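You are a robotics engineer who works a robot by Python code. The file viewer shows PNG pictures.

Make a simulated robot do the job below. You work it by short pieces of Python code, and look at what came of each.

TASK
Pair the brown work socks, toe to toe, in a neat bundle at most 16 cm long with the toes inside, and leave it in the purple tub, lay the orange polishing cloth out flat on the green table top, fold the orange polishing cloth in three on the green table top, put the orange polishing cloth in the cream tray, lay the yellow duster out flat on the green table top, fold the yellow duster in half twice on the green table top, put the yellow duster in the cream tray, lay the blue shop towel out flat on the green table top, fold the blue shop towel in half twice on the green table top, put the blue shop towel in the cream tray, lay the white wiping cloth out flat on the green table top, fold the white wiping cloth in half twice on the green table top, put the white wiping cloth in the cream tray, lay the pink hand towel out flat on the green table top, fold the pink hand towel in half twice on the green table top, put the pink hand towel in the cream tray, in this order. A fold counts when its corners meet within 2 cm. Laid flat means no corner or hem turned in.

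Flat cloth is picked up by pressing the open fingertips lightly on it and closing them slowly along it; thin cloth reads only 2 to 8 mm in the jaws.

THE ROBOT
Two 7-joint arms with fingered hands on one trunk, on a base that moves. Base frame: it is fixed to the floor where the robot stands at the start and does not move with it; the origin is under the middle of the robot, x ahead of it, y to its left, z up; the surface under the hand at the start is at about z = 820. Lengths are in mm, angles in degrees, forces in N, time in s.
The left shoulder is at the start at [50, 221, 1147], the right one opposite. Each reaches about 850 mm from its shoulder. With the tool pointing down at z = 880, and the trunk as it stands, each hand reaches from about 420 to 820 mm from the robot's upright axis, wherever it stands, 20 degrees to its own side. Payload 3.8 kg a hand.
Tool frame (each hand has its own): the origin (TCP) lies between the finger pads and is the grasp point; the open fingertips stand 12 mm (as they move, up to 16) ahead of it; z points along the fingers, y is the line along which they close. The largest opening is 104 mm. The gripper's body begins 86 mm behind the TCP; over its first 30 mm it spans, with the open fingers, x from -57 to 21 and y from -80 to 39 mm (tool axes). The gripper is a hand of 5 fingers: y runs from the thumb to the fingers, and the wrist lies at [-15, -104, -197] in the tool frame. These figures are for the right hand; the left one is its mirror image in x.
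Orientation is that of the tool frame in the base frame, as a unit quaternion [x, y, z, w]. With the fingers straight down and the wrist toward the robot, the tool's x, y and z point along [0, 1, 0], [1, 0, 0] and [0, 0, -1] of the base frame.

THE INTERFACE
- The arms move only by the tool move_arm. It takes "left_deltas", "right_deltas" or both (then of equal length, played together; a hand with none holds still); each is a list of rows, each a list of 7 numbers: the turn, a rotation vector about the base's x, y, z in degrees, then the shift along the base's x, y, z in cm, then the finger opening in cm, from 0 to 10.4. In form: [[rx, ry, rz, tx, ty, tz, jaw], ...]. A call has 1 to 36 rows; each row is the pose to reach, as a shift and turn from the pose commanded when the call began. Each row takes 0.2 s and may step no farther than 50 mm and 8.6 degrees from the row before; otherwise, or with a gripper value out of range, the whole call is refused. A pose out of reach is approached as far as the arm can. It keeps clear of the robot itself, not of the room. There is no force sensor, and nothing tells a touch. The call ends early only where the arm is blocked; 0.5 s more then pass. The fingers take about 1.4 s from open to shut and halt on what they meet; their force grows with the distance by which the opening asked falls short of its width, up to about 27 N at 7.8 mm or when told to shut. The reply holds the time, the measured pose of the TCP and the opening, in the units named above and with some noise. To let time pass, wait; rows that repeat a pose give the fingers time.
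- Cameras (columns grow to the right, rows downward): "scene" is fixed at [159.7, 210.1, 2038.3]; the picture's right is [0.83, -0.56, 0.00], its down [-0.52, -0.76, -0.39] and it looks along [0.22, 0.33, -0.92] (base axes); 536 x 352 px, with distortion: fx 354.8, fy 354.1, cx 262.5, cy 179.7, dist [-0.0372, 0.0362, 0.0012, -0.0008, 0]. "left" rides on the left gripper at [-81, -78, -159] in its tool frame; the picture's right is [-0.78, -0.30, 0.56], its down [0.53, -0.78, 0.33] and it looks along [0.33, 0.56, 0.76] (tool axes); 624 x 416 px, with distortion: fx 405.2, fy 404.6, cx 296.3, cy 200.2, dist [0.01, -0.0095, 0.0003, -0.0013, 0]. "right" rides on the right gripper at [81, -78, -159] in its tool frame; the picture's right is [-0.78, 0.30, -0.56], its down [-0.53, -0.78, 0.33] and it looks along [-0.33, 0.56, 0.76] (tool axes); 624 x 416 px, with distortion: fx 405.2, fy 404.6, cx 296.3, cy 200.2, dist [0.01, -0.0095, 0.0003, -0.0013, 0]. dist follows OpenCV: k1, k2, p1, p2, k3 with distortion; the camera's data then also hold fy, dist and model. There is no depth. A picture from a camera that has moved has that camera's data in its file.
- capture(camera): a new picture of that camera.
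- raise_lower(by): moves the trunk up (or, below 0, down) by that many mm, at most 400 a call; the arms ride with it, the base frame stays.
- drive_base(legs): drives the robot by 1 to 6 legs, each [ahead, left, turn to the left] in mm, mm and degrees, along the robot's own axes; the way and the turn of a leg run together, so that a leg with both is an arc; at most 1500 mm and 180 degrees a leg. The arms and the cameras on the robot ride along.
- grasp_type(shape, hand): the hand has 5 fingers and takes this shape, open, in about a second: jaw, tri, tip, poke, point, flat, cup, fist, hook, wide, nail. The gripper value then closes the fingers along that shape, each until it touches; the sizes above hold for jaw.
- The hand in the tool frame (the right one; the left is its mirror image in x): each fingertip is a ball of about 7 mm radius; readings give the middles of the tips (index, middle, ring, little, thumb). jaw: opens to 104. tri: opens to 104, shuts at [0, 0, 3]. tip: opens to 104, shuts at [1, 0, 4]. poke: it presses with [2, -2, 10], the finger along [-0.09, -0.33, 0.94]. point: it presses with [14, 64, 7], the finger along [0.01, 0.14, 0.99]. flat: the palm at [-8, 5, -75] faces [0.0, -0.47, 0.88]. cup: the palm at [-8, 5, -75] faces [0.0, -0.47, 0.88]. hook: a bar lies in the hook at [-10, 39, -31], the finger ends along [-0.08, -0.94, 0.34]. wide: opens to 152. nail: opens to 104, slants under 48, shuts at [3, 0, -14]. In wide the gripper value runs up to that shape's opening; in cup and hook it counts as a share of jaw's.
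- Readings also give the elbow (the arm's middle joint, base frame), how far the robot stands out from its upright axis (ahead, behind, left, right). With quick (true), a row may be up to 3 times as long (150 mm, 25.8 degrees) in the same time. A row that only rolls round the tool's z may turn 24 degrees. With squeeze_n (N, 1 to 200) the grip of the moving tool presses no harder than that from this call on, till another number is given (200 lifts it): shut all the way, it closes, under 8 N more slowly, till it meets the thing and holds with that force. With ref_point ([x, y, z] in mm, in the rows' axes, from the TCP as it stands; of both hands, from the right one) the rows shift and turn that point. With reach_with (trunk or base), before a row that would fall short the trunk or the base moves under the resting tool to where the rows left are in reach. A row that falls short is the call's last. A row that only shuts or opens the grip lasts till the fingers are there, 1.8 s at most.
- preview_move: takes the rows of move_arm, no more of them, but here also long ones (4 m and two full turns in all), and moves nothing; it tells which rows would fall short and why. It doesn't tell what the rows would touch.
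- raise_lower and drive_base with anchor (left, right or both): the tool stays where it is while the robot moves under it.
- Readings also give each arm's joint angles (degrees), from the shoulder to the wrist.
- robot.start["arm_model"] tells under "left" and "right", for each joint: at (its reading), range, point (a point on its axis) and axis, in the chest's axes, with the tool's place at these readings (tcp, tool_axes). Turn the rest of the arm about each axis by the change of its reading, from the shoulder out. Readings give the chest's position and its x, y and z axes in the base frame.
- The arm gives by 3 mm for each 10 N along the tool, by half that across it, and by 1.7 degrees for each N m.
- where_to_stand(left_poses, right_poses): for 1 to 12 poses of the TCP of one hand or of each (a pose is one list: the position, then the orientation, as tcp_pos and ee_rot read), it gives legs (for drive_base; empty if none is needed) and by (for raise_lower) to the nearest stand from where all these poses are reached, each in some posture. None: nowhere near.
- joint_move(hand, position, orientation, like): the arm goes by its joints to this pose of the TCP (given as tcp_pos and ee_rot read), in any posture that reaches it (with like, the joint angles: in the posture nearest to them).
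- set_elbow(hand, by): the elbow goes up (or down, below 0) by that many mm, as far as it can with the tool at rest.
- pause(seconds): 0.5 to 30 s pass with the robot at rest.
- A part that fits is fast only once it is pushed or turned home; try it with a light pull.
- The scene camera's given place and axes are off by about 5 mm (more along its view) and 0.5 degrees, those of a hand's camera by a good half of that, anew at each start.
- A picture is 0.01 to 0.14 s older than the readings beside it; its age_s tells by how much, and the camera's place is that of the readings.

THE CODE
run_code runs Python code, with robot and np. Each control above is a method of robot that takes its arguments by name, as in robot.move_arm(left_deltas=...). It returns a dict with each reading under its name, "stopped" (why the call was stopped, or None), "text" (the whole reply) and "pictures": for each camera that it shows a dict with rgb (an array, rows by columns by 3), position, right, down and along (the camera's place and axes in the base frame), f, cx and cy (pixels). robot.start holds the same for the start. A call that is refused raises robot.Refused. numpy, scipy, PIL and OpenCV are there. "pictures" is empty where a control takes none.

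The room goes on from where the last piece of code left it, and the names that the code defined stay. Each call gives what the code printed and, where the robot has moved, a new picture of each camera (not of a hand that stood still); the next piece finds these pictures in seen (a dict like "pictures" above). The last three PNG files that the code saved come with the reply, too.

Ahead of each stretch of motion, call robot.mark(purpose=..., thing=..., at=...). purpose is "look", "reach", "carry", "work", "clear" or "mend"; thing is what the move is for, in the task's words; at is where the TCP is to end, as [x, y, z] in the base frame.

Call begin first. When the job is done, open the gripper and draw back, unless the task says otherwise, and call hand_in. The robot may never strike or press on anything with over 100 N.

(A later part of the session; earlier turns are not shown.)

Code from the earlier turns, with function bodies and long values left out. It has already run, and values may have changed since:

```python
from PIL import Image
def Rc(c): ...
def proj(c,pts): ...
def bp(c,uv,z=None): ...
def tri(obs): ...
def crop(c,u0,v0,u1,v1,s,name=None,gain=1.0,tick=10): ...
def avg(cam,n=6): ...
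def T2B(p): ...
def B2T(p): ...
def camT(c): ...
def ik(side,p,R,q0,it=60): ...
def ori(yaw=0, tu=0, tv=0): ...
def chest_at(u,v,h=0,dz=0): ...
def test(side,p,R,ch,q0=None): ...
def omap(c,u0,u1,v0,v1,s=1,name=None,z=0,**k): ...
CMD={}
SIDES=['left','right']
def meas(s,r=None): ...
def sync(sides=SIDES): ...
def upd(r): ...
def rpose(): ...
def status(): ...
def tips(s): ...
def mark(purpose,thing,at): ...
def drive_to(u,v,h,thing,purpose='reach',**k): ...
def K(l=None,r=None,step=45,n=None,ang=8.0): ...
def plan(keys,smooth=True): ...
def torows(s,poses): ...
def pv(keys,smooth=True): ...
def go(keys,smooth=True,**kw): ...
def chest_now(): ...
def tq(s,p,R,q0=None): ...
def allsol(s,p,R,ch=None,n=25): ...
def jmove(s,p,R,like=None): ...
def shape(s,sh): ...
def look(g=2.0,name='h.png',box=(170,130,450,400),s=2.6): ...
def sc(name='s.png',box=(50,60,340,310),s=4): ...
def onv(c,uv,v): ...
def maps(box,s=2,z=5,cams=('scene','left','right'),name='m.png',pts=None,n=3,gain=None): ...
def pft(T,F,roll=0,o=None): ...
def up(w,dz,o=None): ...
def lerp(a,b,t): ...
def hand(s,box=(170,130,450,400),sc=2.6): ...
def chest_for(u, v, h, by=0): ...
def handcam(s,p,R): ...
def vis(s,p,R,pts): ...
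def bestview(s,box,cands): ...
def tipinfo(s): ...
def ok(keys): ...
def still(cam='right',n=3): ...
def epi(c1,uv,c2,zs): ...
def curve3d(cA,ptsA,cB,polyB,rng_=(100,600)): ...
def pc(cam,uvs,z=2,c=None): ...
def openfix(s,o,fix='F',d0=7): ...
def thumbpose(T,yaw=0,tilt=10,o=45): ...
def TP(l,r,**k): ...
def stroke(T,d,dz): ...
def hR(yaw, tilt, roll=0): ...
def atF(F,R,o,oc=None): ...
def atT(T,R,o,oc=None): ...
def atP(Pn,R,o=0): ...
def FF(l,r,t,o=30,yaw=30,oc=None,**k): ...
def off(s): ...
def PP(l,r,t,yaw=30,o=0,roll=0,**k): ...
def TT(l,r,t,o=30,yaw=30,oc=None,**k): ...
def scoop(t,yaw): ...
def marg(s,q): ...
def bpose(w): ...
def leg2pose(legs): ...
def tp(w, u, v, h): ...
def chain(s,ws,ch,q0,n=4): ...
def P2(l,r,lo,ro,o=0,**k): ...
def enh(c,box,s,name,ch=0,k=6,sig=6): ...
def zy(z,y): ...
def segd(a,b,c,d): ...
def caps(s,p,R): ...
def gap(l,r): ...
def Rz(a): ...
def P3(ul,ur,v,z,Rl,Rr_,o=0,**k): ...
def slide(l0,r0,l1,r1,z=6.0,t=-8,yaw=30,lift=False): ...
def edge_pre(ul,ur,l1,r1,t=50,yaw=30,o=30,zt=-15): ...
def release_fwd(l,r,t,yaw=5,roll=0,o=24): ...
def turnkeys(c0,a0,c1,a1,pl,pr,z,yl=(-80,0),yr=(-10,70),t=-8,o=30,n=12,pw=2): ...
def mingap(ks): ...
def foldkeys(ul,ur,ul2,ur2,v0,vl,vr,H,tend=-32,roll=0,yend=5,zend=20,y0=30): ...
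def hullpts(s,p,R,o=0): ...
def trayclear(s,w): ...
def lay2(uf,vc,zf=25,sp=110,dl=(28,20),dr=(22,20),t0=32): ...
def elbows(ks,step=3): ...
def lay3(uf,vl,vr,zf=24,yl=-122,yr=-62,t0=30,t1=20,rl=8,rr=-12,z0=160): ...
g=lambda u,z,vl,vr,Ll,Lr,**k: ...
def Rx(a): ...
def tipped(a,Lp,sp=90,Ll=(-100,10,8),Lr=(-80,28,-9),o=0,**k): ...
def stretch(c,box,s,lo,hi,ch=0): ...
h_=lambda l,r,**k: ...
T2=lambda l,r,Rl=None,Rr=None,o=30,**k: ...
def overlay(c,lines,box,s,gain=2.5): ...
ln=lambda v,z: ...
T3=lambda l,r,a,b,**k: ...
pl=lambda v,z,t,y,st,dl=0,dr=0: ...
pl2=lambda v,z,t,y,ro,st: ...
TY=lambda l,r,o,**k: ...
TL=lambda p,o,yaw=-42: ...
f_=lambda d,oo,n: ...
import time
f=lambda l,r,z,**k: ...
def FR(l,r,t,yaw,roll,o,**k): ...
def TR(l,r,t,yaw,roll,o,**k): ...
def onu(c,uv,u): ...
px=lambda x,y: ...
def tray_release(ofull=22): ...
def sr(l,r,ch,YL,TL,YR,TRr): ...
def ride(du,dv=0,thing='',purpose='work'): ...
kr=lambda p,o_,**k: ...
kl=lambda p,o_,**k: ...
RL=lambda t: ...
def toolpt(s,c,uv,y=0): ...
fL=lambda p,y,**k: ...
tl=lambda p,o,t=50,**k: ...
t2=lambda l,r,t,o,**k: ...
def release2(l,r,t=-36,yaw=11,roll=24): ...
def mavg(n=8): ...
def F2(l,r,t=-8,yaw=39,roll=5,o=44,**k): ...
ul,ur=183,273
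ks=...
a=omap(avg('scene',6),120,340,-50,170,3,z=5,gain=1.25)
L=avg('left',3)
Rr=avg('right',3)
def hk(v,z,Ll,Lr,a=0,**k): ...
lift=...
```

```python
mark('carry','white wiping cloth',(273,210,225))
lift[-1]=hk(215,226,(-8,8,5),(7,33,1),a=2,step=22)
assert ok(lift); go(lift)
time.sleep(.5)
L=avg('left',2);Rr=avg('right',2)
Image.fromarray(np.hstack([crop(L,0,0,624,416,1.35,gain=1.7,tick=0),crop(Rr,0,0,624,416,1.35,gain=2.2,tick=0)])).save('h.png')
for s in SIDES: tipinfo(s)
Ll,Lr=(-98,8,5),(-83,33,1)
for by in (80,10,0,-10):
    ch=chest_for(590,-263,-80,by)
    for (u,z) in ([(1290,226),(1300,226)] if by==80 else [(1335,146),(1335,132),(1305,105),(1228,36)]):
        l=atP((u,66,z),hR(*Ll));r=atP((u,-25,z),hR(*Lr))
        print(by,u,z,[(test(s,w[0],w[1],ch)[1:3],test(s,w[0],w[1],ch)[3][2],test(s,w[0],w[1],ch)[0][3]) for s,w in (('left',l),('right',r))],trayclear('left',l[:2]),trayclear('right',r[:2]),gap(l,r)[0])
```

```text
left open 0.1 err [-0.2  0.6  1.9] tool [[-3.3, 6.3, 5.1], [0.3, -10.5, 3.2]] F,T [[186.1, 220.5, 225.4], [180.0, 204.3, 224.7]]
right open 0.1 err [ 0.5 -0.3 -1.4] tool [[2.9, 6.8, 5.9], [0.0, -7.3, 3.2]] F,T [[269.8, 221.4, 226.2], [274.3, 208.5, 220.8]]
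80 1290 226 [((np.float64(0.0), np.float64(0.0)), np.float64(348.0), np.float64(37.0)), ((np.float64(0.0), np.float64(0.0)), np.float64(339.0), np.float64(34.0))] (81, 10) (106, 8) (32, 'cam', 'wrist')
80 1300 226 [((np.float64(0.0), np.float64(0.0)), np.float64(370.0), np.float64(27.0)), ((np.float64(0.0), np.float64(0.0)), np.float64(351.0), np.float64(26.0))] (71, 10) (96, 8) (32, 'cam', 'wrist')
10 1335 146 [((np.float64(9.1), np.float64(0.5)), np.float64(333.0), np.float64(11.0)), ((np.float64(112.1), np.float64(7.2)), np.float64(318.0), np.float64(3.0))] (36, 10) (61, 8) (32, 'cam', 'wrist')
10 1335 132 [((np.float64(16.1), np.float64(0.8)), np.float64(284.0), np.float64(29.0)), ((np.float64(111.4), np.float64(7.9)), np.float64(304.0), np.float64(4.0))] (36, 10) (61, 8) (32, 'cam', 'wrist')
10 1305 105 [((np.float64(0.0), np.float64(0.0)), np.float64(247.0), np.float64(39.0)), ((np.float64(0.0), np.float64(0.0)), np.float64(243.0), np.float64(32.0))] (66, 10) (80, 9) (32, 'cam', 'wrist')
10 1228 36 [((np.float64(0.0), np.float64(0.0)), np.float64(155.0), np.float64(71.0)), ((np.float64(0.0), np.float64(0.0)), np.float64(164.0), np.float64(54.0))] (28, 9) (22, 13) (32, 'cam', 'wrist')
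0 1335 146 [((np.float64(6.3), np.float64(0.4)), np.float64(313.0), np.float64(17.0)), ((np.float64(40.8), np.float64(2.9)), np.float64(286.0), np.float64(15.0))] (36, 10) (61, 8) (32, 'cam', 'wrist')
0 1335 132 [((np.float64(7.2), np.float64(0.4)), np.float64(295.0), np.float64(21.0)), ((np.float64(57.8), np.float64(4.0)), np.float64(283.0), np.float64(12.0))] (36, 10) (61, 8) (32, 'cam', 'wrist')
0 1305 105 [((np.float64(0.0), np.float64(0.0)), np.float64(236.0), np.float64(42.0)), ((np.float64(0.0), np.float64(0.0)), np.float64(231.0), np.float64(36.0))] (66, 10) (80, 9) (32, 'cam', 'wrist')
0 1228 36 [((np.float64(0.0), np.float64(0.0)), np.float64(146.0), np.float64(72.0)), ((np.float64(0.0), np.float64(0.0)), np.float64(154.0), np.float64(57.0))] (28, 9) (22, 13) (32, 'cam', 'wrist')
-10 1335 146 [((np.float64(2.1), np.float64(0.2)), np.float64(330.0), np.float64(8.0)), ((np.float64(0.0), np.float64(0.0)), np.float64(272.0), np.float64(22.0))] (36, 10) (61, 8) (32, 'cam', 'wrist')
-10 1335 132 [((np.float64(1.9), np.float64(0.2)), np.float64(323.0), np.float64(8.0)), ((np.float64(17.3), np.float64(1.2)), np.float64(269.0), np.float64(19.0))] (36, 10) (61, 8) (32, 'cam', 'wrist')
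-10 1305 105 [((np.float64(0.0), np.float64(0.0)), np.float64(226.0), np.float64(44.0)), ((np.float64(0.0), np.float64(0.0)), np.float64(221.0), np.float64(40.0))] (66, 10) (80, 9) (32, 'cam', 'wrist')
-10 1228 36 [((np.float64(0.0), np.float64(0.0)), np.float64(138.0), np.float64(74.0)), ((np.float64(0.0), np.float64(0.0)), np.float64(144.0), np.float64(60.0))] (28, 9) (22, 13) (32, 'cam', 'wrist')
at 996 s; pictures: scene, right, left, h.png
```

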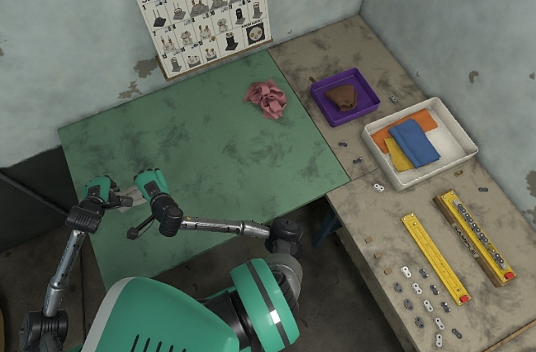

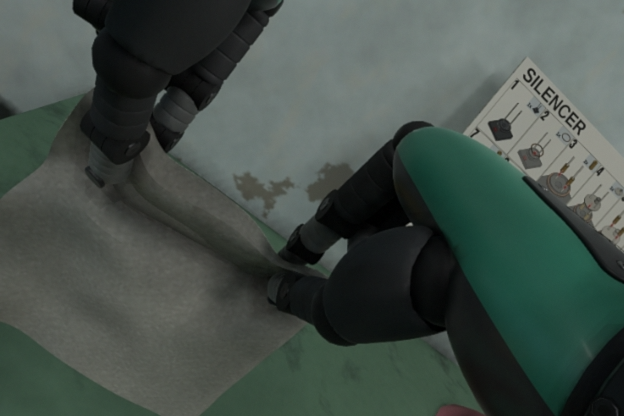

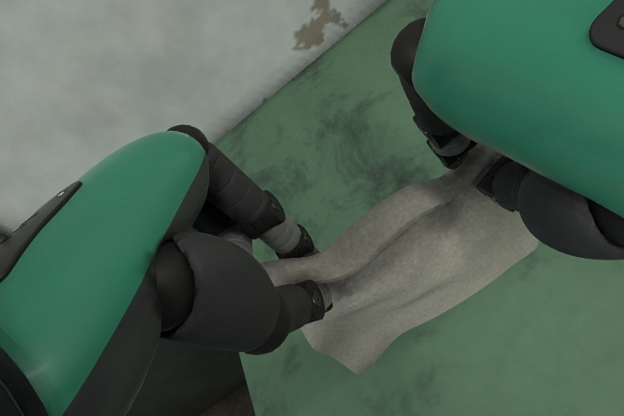

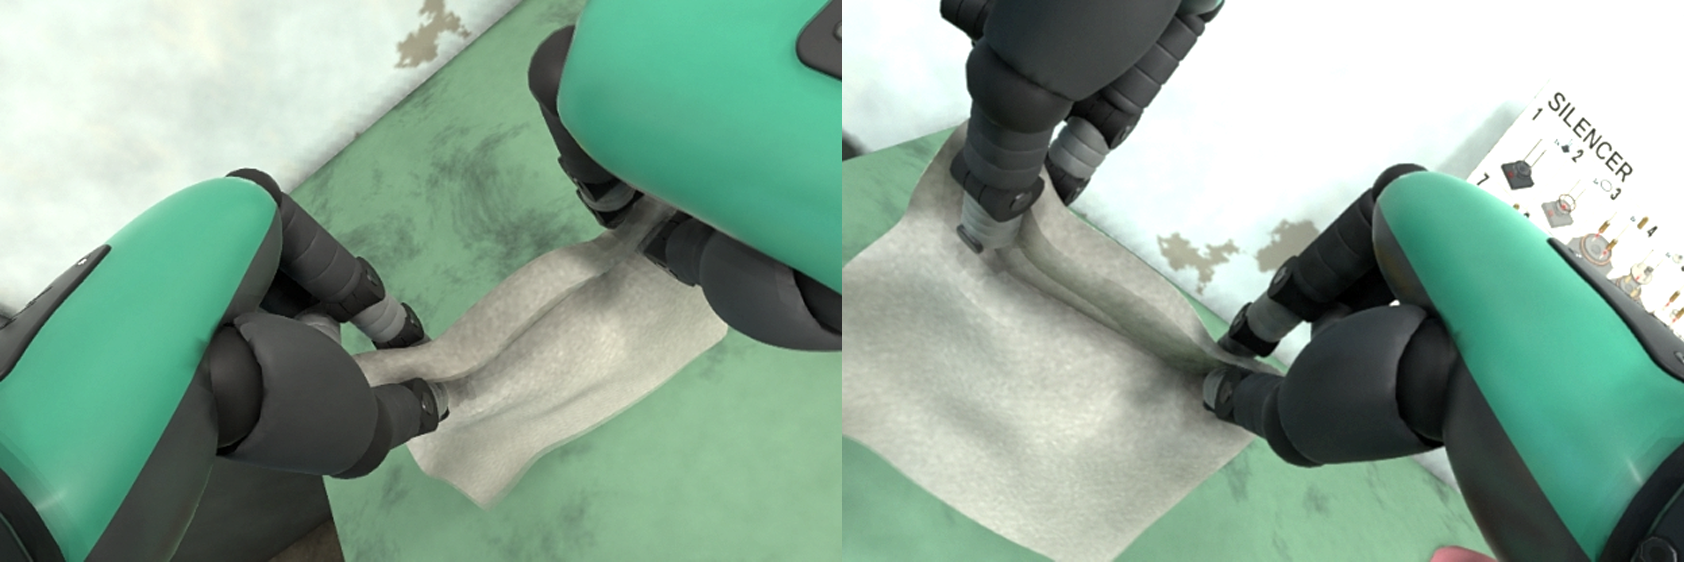

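```python
for by in (15,0):
  ch=chest_for(590,-263,-80,by)
  for a_,b_ in [((-98,18,5),(-83,43,1)),((-96,22,5),(-83,47,1))]:
    for (u,z) in [(1335,150),(1335,132),(1345,132)]:
        l=atP((u,66,z),hR(*a_));r=atP((u,-25,z),hR(*b_))
        print(by,a_,u,z,[(float(test(s,w[0],w[1],ch)[1]),float(test(s,w[0],w[1],ch)[3][2]),float(test(s,w[0],w[1],ch)[0][3])) for s,w in (('left',l),('right',r))],trayclear('left',l[:2]),trayclear('right',r[:2]),gap(l,r)[0])
```

```text
15 (-98, 18, 5) 1335 150 [(0.0, 260.0, 38.0), (18.9, 268.0, 20.0)] (47, 2) (65, 0) (37, 'cam', 'cam')
15 (-98, 18, 5) 1335 132 [(0.0, 254.0, 37.0), (56.3, 269.0, 14.0)] (47, 2) (65, 0) (37, 'cam', 'cam')
15 (-98, 18, 5) 1345 132 [(0.0, 277.0, 27.0), (85.8, 278.0, 11.0)] (37, 2) (55, 0) (37, 'cam', 'cam')
15 (-96, 22, 5) 1335 150 [(0.0, 236.0, 46.0), (16.6, 257.0, 22.0)] (51, 2) (65, 0) (36, 'cam', 'wrist')
15 (-96, 22, 5) 1335 132 [(0.0, 230.0, 45.0), (55.3, 258.0, 15.0)] (51, 2) (65, 0) (36, 'cam', 'wrist')
15 (-96, 22, 5) 1345 132 [(0.0, 245.0, 38.0), (72.2, 261.0, 15.0)] (41, 2) (55, 0) (36, 'cam', 'wrist')
0 (-98, 18, 5) 1335 150 [(0.0, 244.0, 41.0), (0.0, 244.0, 29.0)] (47, 2) (65, 0) (37, 'cam', 'cam')
0 (-98, 18, 5) 1335 132 [(0.0, 237.0, 41.0), (0.0, 242.0, 25.0)] (47, 2) (65, 0) (37, 'cam', 'cam')
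0 (-98, 18, 5) 1345 132 [(0.0, 255.0, 33.0), (61.0, 263.0, 13.0)] (37, 2) (55, 0) (37, 'cam', 'cam')
0 (-96, 22, 5) 1335 150 [(0.0, 221.0, 49.0), (0.0, 233.0, 31.0)] (51, 2) (65, 0) (36, 'cam', 'wrist')
0 (-96, 22, 5) 1335 132 [(0.0, 214.0, 49.0), (0.0, 231.0, 26.0)] (51, 2) (65, 0) (36, 'cam', 'wrist')
0 (-96, 22, 5) 1345 132 [(0.0, 227.0, 43.0), (55.2, 252.0, 15.0)] (41, 2) (55, 0) (36, 'cam', 'wrist')
at 996 s; pictures: none, as the robot has not moved
```

```python
drive_to(594,-260,-80,'white wiping cloth','carry')
for s in SIDES: CMD[s][2]=0.
status()
sp=np.linalg.norm(CMD['left'][0]-CMD['right'][0]); print(sp)
VL,VR=66,-25
La,Ra=(-98,16,5),(-83,41,1)
mark('carry','white wiping cloth',(1295,VR,232))
ks=[g(1295,232,VL,VR,La,Ra,step=28)]
print(mingap(ks),elbows(ks)); assert ok(ks)
go(ks)
mark('carry','white wiping cloth',(1295,VR,152))
upd(robot.raise_lower(by=-80)); sync()
for s in SIDES: CMD[s][2]=0.
status()
Image.fromarray(np.hstack([crop(avg(c,2),0,0,624,416,1.35,gain=1.6,tick=0) for c in SIDES])).save('h.png')
sc('s.png',(350,80,500,210),6);
```

```text
t 1000.0 robot uvh [ 594.  -253.1  -79.6] chest [ 583. -253.  416.] pitch 3.5 out [547.0, 370.0, 401.0, 407.0]
left [1088.8 -111.5  229.8] err [0. 0. 0.] 0.0 open 0.1 tip q [ 48.  26. -41. 116.  26. -91.  44.] elb [763. 110. 231.]
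right [1105.1 -202.5  228.4] err [0. 0. 0.] 0.0 open 0.1 tip q [ 35.  29. -47. 126.  -8. -76.  51.] elb [ 835. -557.  194.]
92.38473899946901
((34, 'cam', 'wrist'), 0) {'left': [284, 308, 323, 343, 342], 'right': [190, 207, 253, 323, 328]}
t 1005.7 robot uvh [ 593.9 -253.2  -79.4] chest [ 603. -251.  334.] pitch 7.9 out [776.0, 370.0, 367.0, 350.0]
left [1293.7   65.2  157.4] err [0. 0. 0.] 0.0 open 0.1 tip q [ 66.  18. -20.  62.  42. -63.  -8.] elb [838.  98. 206.]
right [1291.8  -26.4  155.2] err [0. 0. 0.] 0.0 open 0.1 tip q [ 59. -18. -38.  56. -42. -54.  60.] elb [ 889. -317.  172.]
at 1008 s; pictures: scene, right, left, h.png, s.png
```

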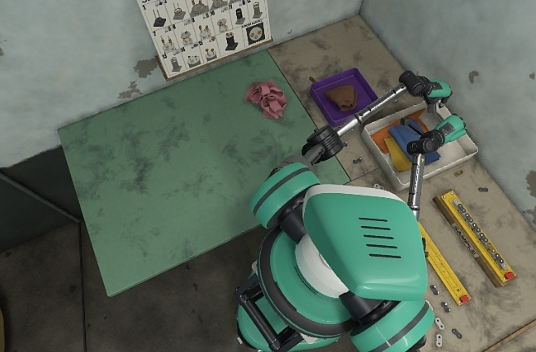

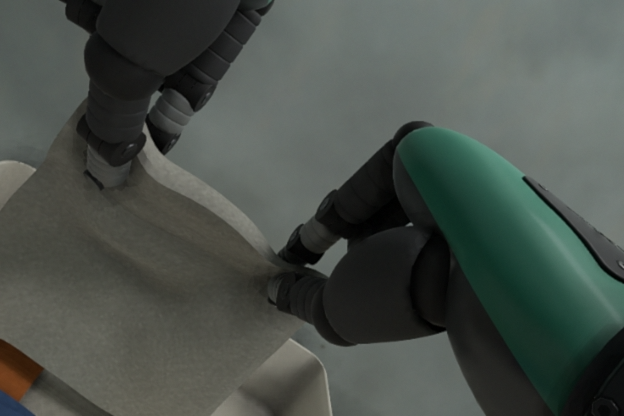

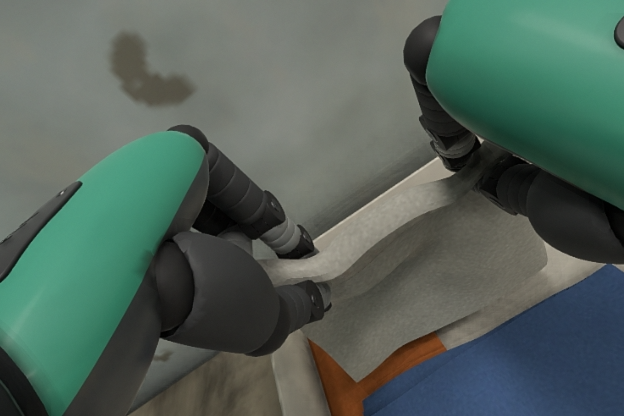

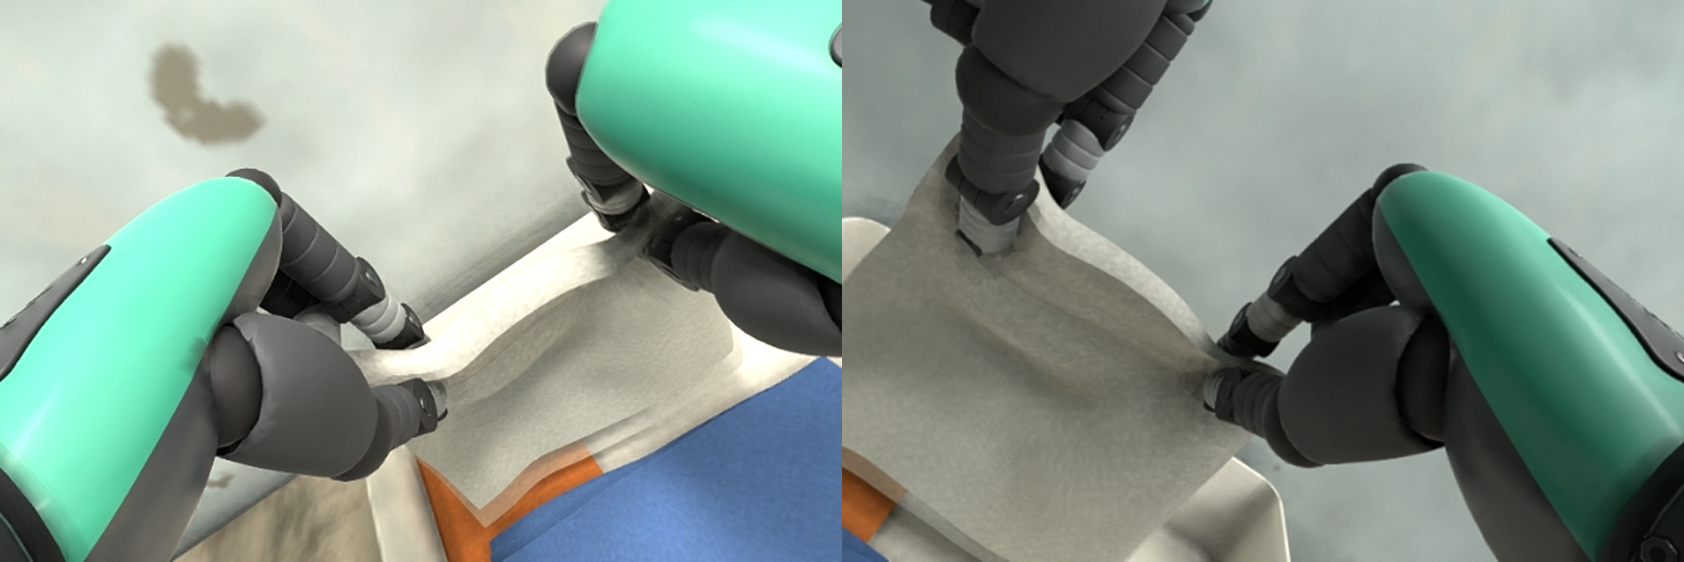

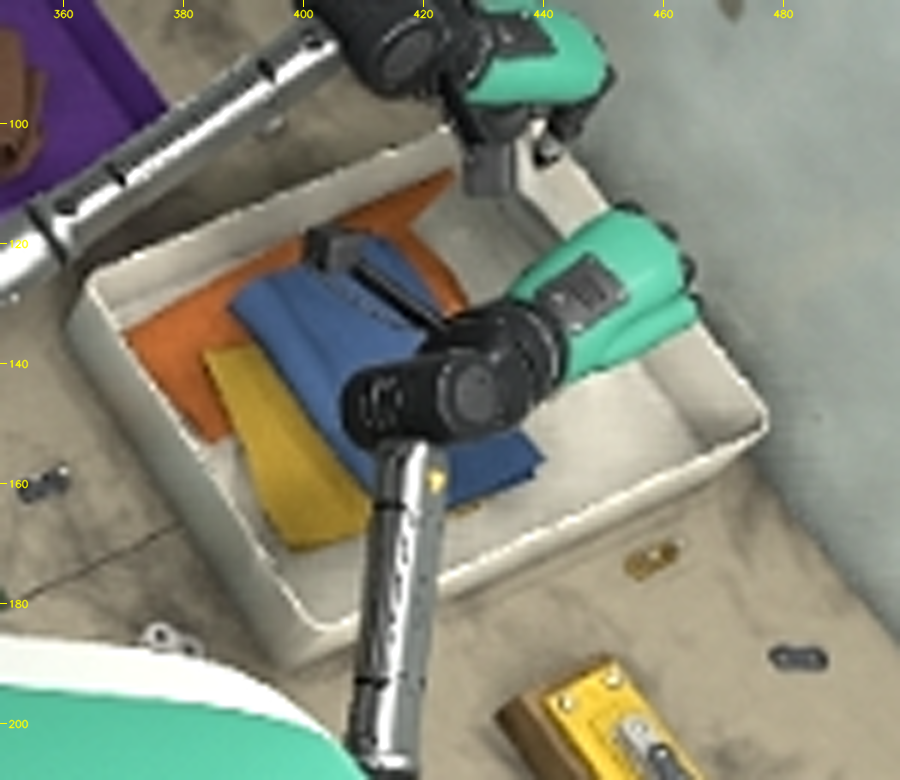

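```python
mark('carry','white wiping cloth',(1218,VR,37))
Lm,Rm=(-98,10,5),(-83,35,1); Le,Re=(-98,1,5),(-82,27,0)
ks=[g(1331,152,VL,VR,La,Ra,step=10),g(1332,136,VL,VR,La,Ra,step=6),g(1311,124,VL,VR,La,Ra,step=8),g(1283,96,VL,VR,Lm,Rm,step=11),g(1250,64,VL,VR,Lm,Rm,step=12),g(1227,45,VL,VR,Le,Re,step=10),g(1218,37,VL,VR,Le,Re,step=6)]
o=plan(ks)
print(mingap(ks),elbows(ks),[min(trayclear(s,w[:2]) for w in o[s]) for s in SIDES]); assert ok(ks)
go(ks[:3])
Image.fromarray(np.hstack([crop(avg(c,2),0,0,624,416,1.35,gain=1.6,tick=0) for c in SIDES])).save('h.png')
```

```text
((33, 'cam', 'wrist'), 14) {'left': [223, 251, 249, 234, 226, 216, 200, 209, 208, 211], 'right': [223, 251, 249, 237, 227, 214, 192, 189, 183, 182]} [(28, 9), (30, 9)]
at 1011 s; pictures: scene, right, left, h.png
```

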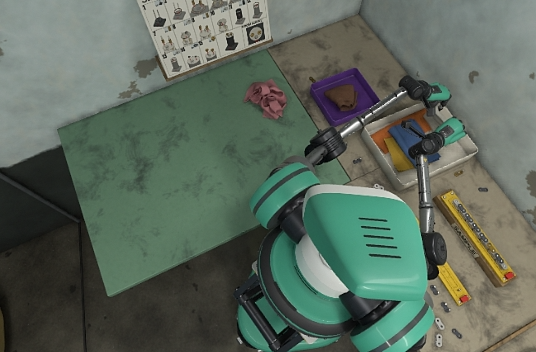

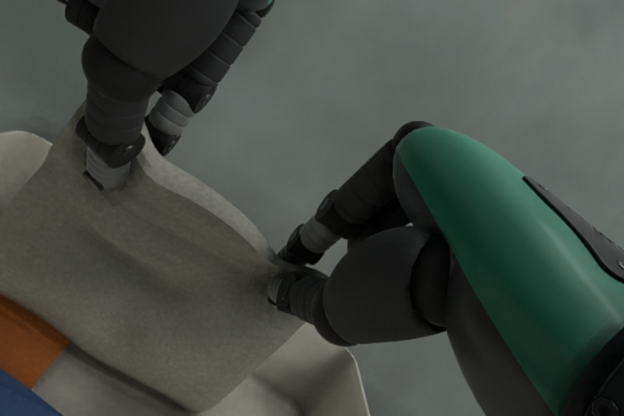

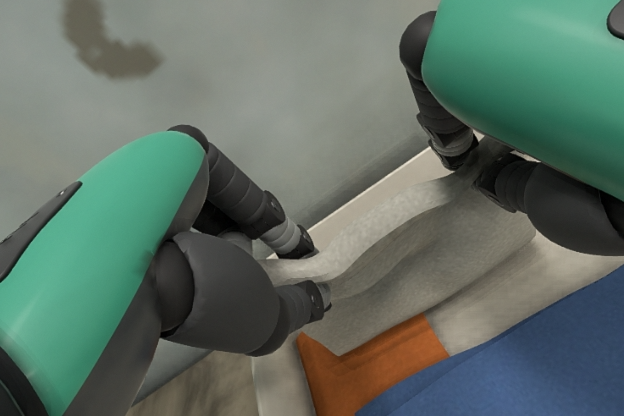

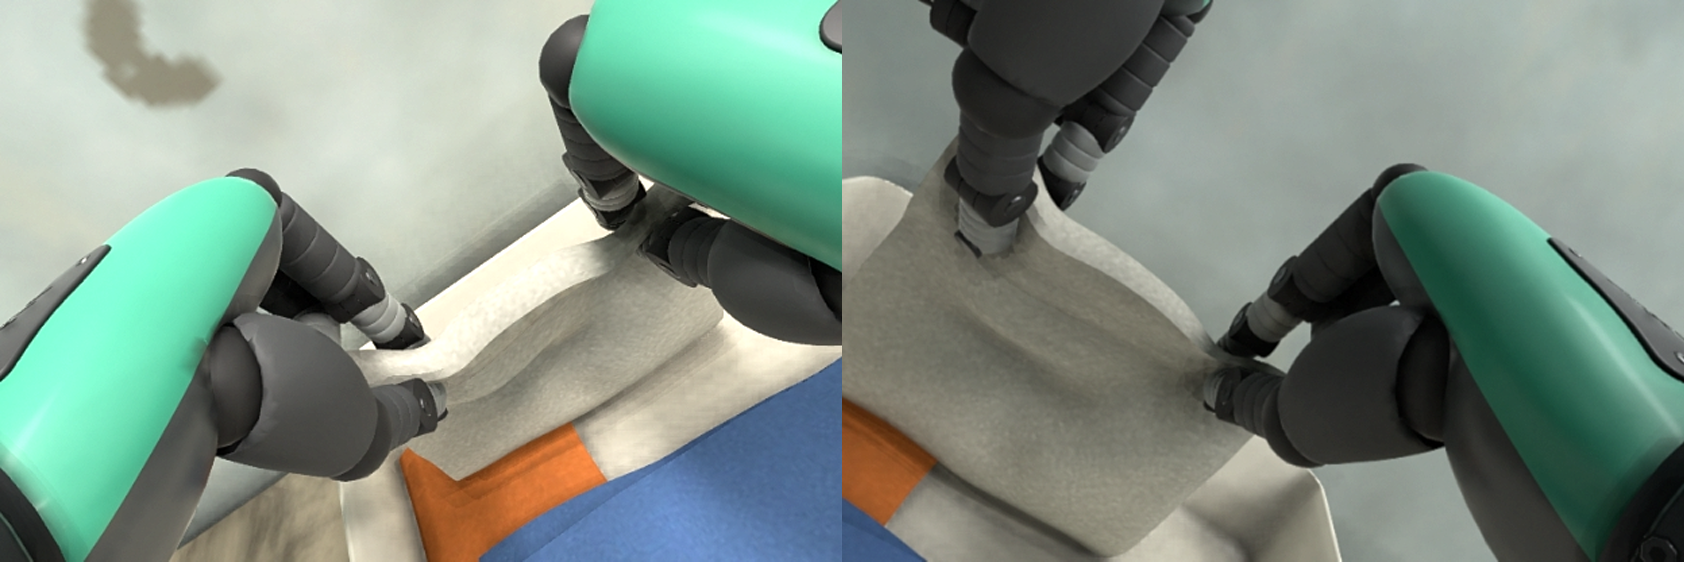

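```python
L=avg('left',6);Rr=avg('right',6)
Image.fromarray(np.hstack([crop(L,290,290,440,390,5.5,gain=2),crop(Rr,0,270,150,370,5.5,gain=2.8)])).save('h.png')
print(pc('left',[(338,357),(425,313)],10,L),pc('right',[(0,295),(68,343)],10,Rr))
```

```text
[[1336.2  106.4]
 [1328.4   38.1]] [[1340.    84.7]
 [1333.8   41. ]]
at 1011 s; pictures: h.png
```

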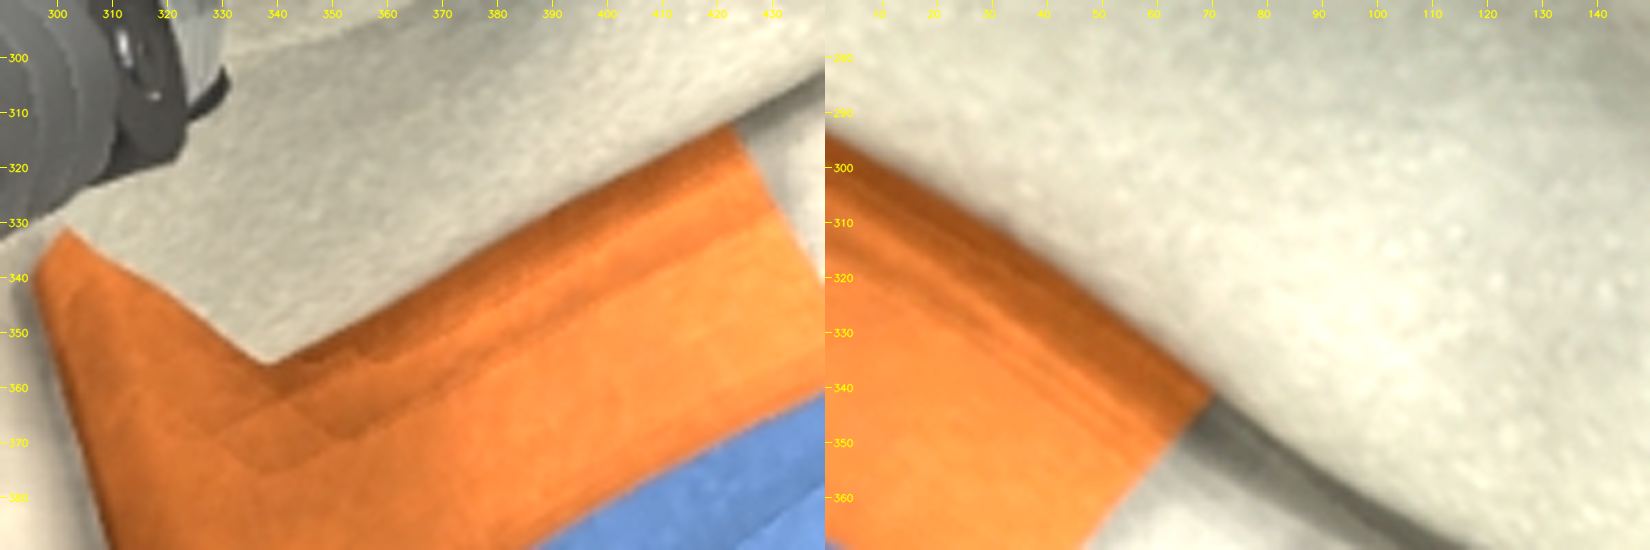

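```python
go(ks[3:])
status()
a=np.hstack([crop(avg(c,2),0,0,624,416,1.35,gain=1.5,tick=0) for c in SIDES])
def tray_release(y=8.):
    R_={s:CMD[s][1] for s in SIDES}; F0={s:CMD[s][0]+R_[s]@np.array([0,y,4.0]) for s in SIDES}
    return lambda d,o,**k:K(l=atF(F0['left']+d,R_['left'],o),r=atF(F0['right']+d,R_['right'],o),**k)
kk=tray_release()
mark('clear','white wiping cloth',(1190,VR,145))
ks=[kk(np.array([0,0,0.]),22,n=3),kk(np.array([-18,0,9.]),24,n=3),kk(np.array([-27,0,38.]),28,n=2),kk(np.array([-10,0,105.]),30,step=30)]
o=plan(ks)
print(mingap(ks),elbows(ks),[min(trayclear(s,w[:2]) for w in o[s]) for s in SIDES]); assert ok(ks)
go(ks)
Image.fromarray(np.vstack([a,np.hstack([crop(avg(c,3),0,0,624,416,1.35,gain=1.5,tick=0) for c in SIDES])])).save('h.png')
cs=maps((1130,1400,-110,150),s=2.2,z=14,gain={'scene':1.1,'left':1.3,'right':1.7})
```

```text
t 1014.1 robot uvh [ 594.  -253.1  -79.4] chest [ 604. -250.  334.] pitch 8.0 out [721.0, 370.0, 389.0, 350.0]
left [1219.3   66.2   37.6] err [ 1.3 -0.1 -2.8] 0.3 open 0.1 tip q [ 53.  22. -22.  71.  40. -70.  -4.] elb [796. 110. 156.]
right [1217.6  -25.1   40.6] err [1.2 0.1 0.6] 0.4 open 0.1 tip q [ 72.  -2. -82.  65.  -1. -68.  83.] elb [ 933. -378.  202.]
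((36, 'cam', 'wrist'), 0) {'left': [166, 173, 188, 227, 252], 'right': [186, 175, 171, 197, 220]} [(27, 9), (24, 12)]
at 1018 s; pictures: scene, right, left, h.png, m.png
```

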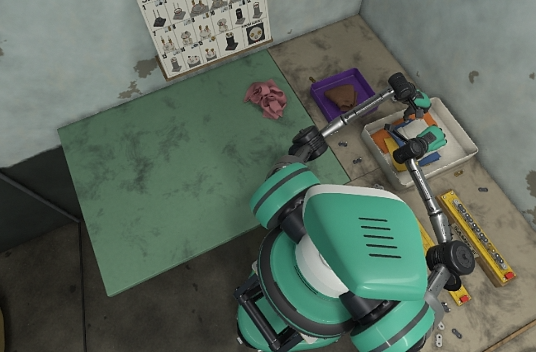

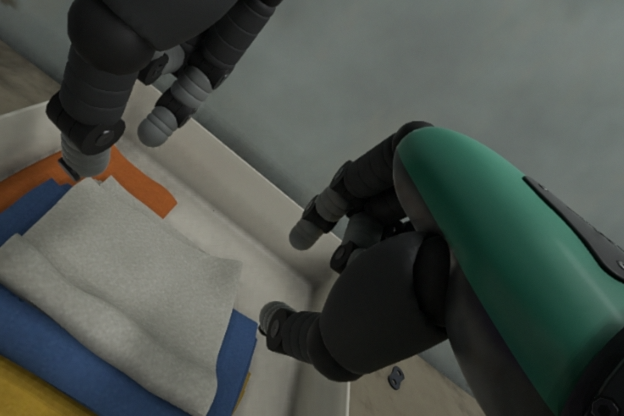

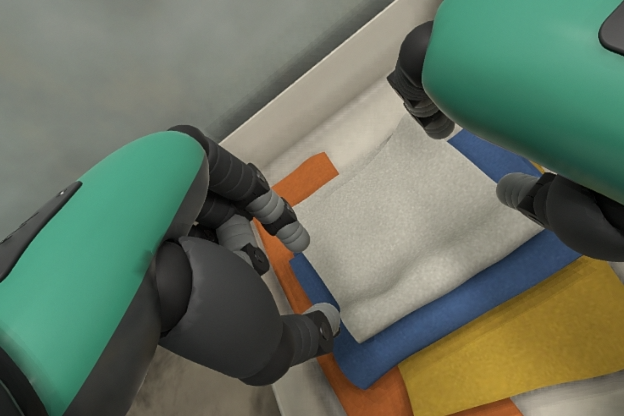

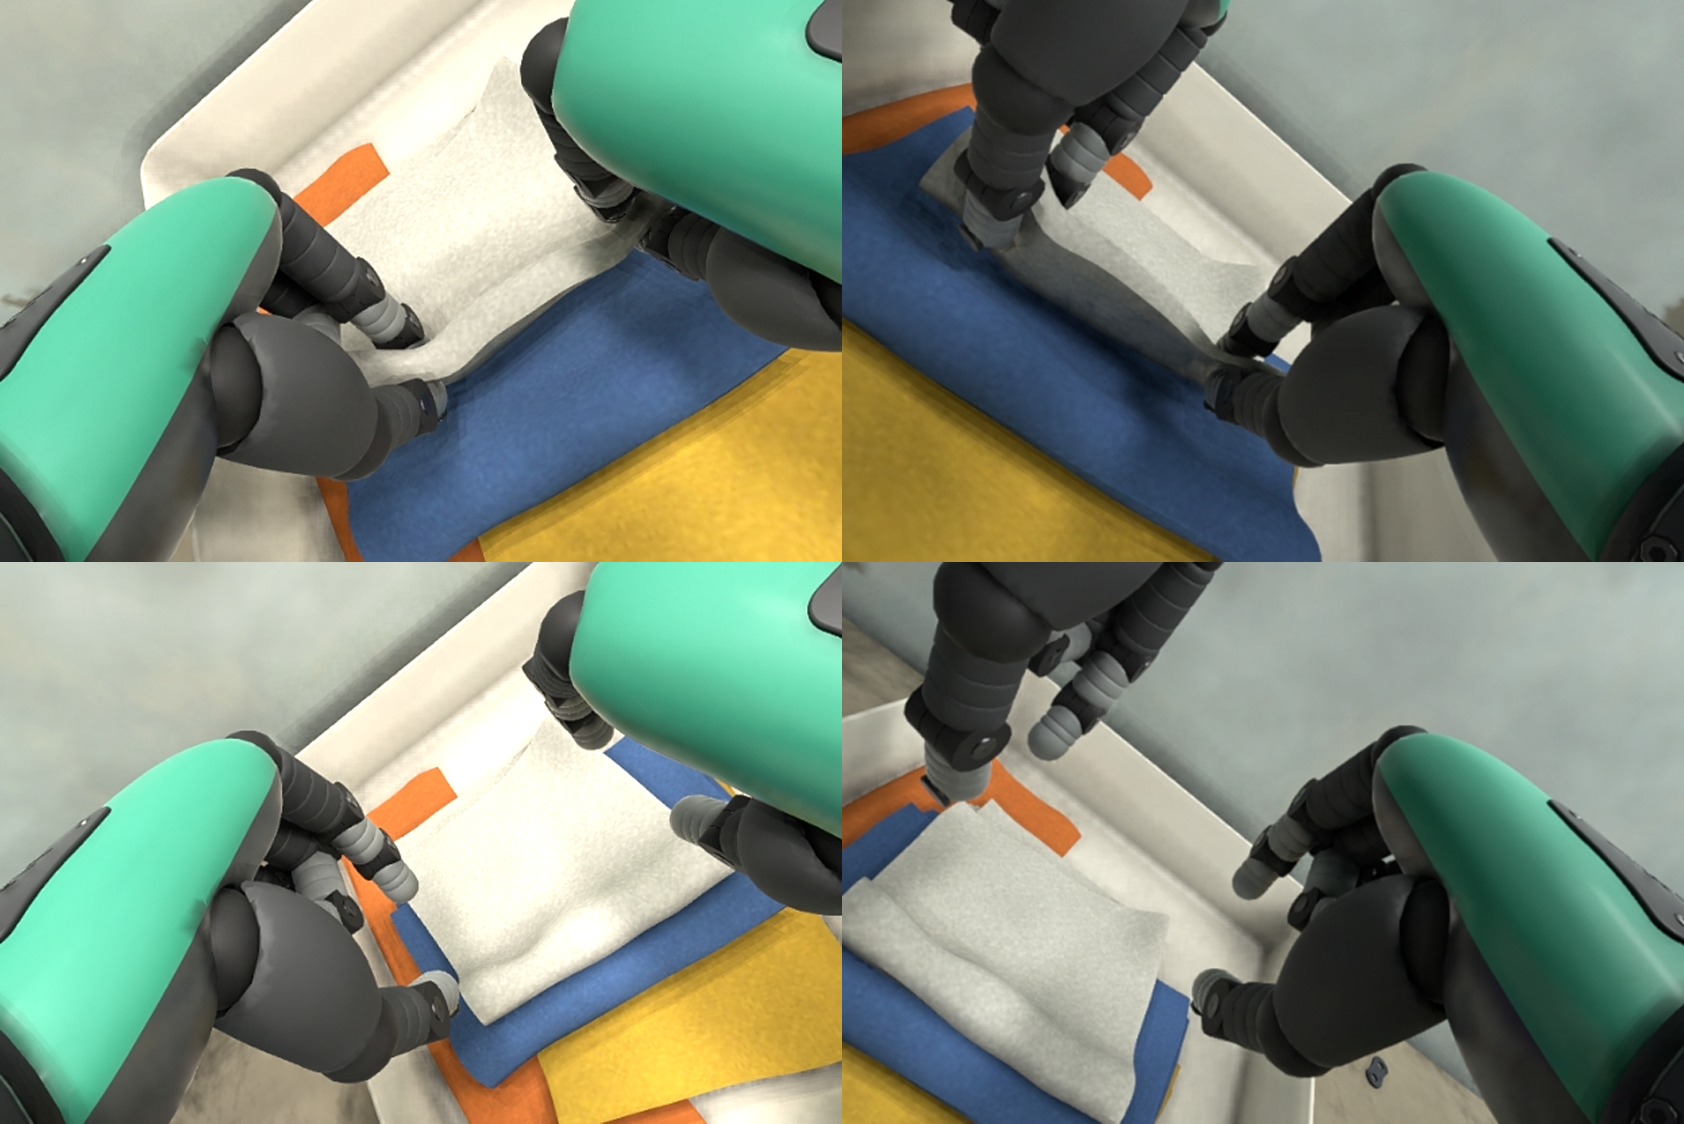

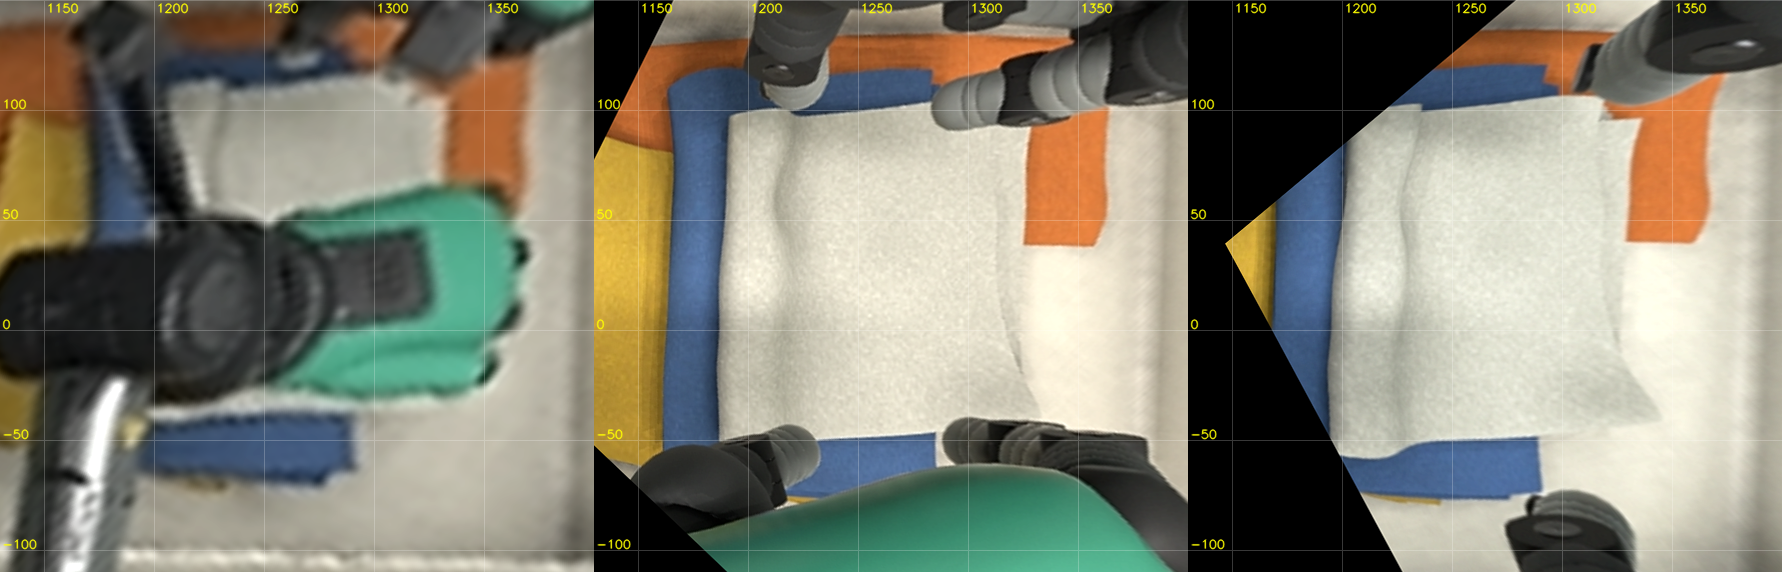

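```python
Rr=avg('right',12);L=avg('left',12);S=avg('scene',16)
Image.fromarray(np.hstack([crop(Rr,70,160,135,215,12,gain=2.0,tick=5),crop(L,275,180,340,235,12,gain=1.45,tick=5)])).save('h.png')
crop(S,405,105,440,135,20,'a.png',gain=1.2,tick=5)
print(camT(Rr)['position'].round(),camT(L)['position'].round())
```

```text
[1044.   34.  245.] [1104.   14.  306.]
at 1018 s; pictures: h.png, a.png
```

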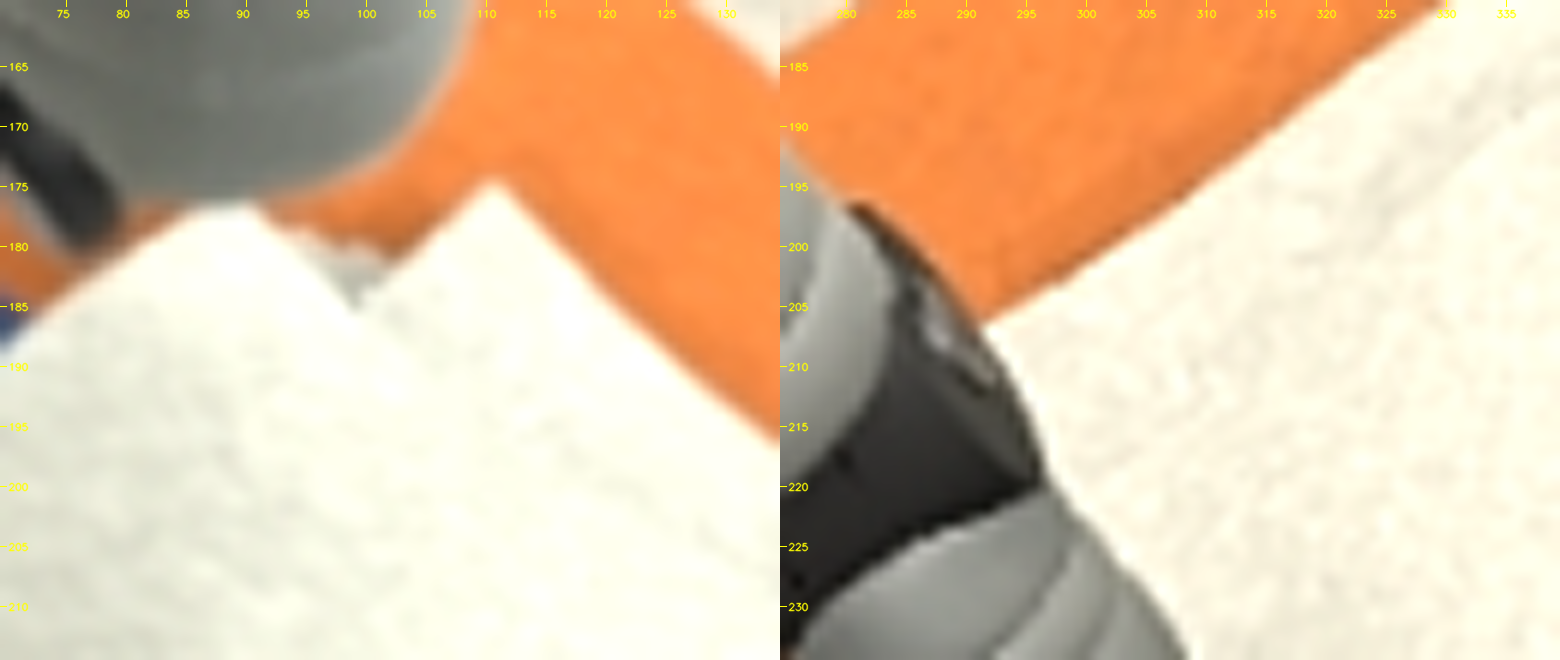

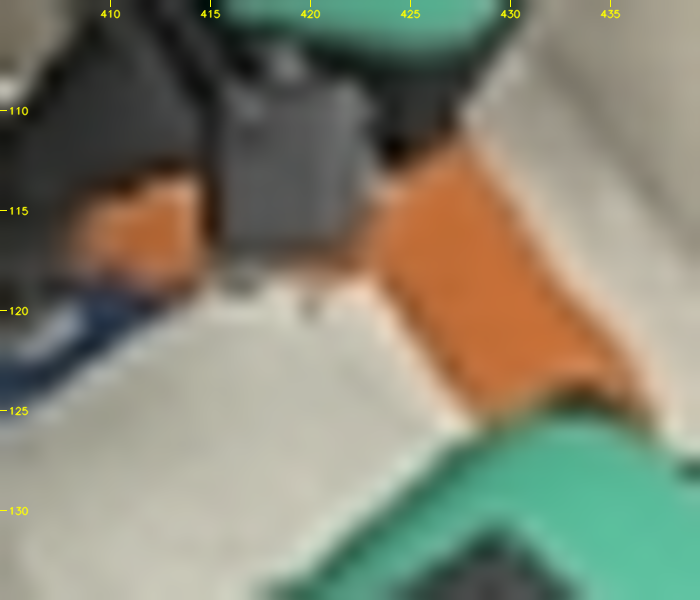

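```python
for n,uv,zs in [('c4',(89.5,175.5),(17,21)),('c3',(110.7,174.3),(15,19)),('c2',(95,178.5),(13,)),('c1',(100,180),(11,))]:
    print(n,[pc('right',[uv],z_,Rr)[0].tolist() for z_ in zs])
print('c3 tri',tri([(camT(Rr),[(110.7,174.3)]),(camT(S),[(422.5,118.3)])]))
for y,t in [(-100,25),(-95,30),(-105,18)]:
    w=atT((1294,90,24),hR(y,t,3),30); print(y,t,tq('left',*w[:2]),trayclear('left',w[:2]),gap(w,CMD['right'])[0])
for s in SIDES: tipinfo(s)
```

```text
c4 [[1316.1, 104.7], [1311.3, 103.5]]
c3 [[1335.3, 96.1], [1330.3, 95.0]]
c2 [[1321.8, 101.5]]
c1 [[1326.3, 98.7]]
c3 tri (array([1315.14069159,   95.37278211,   33.15161621]), [4.2, 4.2])
-100 25 (array([ 57.,  18., -22.,  50.,  56., -38., -28.]), np.float64(0.0), np.float64(0.0), array([816.,  95., 166.])) (8, 9) (26, 'cam', 'thumb')
-95 30 (array([ 52.,  19., -23.,  57.,  49., -31., -18.]), np.float64(0.0), np.float64(0.0), array([798.,  98., 148.])) (6, 9) (16, 'cam', 'thumb')
-105 18 (array([ 66.,  15., -22.,  38.,  59., -45., -37.]), np.float64(0.0), np.float64(0.0), array([843.,  84., 200.])) (11, 9) (31, 'cam', 'palm')
left open 31.1 err [ 2.1  1.7 -2.2] tool [[-0.2, 22.2, 3.2], [-0.3, -21.3, 2.4]] F,T [[1218.2, 66.5, 140.1], [1175.1, 72.3, 140.1]]
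right open 31.0 err [ 2.   0.9 -1.4] tool [[0.1, 21.9, 3.6], [-0.3, -22.4, 3.3]] F,T [[1217.0, -22.9, 144.0], [1177.8, -29.1, 124.2]]
at 1018 s; pictures: none, as the robot has not moved
```

```python
pts=[(1311,103,21),(1328,94,21),(1322,101,13)]
for d in [(-30,0,0),(-60,0,0),(-30,30,0),(0,30,0),(0,30,20),(-20,45,10),(0,-20,20),(20,30,0)]:
    w=up(CMD['left'],d); print(d,vis('left',w[0],w[1],pts).astype(int),proj(handcam('left',w[0],w[1]),pts)[0].round())
```

```text
(-30, 0, 0) [0 0 0] [274. 204.]
(-60, 0, 0) [0 0 0] [262. 183.]
(-30, 30, 0) [0 1 1] [298. 185.]
(0, 30, 0) [1 1 1] [312. 207.]
(0, 30, 20) [1 1 1] [322. 216.]
(-20, 45, 10) [1 1 1] [320. 187.]
(0, -20, 20) [0 0 0] [280. 247.]
(20, 30, 0) [1 1 1] [322. 224.]
at 1018 s; pictures: none, as the robot has not moved
```

```python
w=up(CMD['left'],(25,28,3)); mark('look','white wiping cloth',w[0])
ks=[K(l=w,n=2)]; assert ok(ks); go(ks)
L=avg('left',12);R2=avg('right',12)
Image.fromarray(np.hstack([crop(R2,70,155,135,210,12,gain=1.9,tick=5),crop(L,295,190,360,245,12,gain=1.35,tick=5)])).save('h.png')
print(camT(R2)['position'].round(),camT(L)['position'].round())
```

```text
[1044.   33.  245.] [1132.   41.  307.]
at 1018 s; pictures: scene, left, h.png
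```

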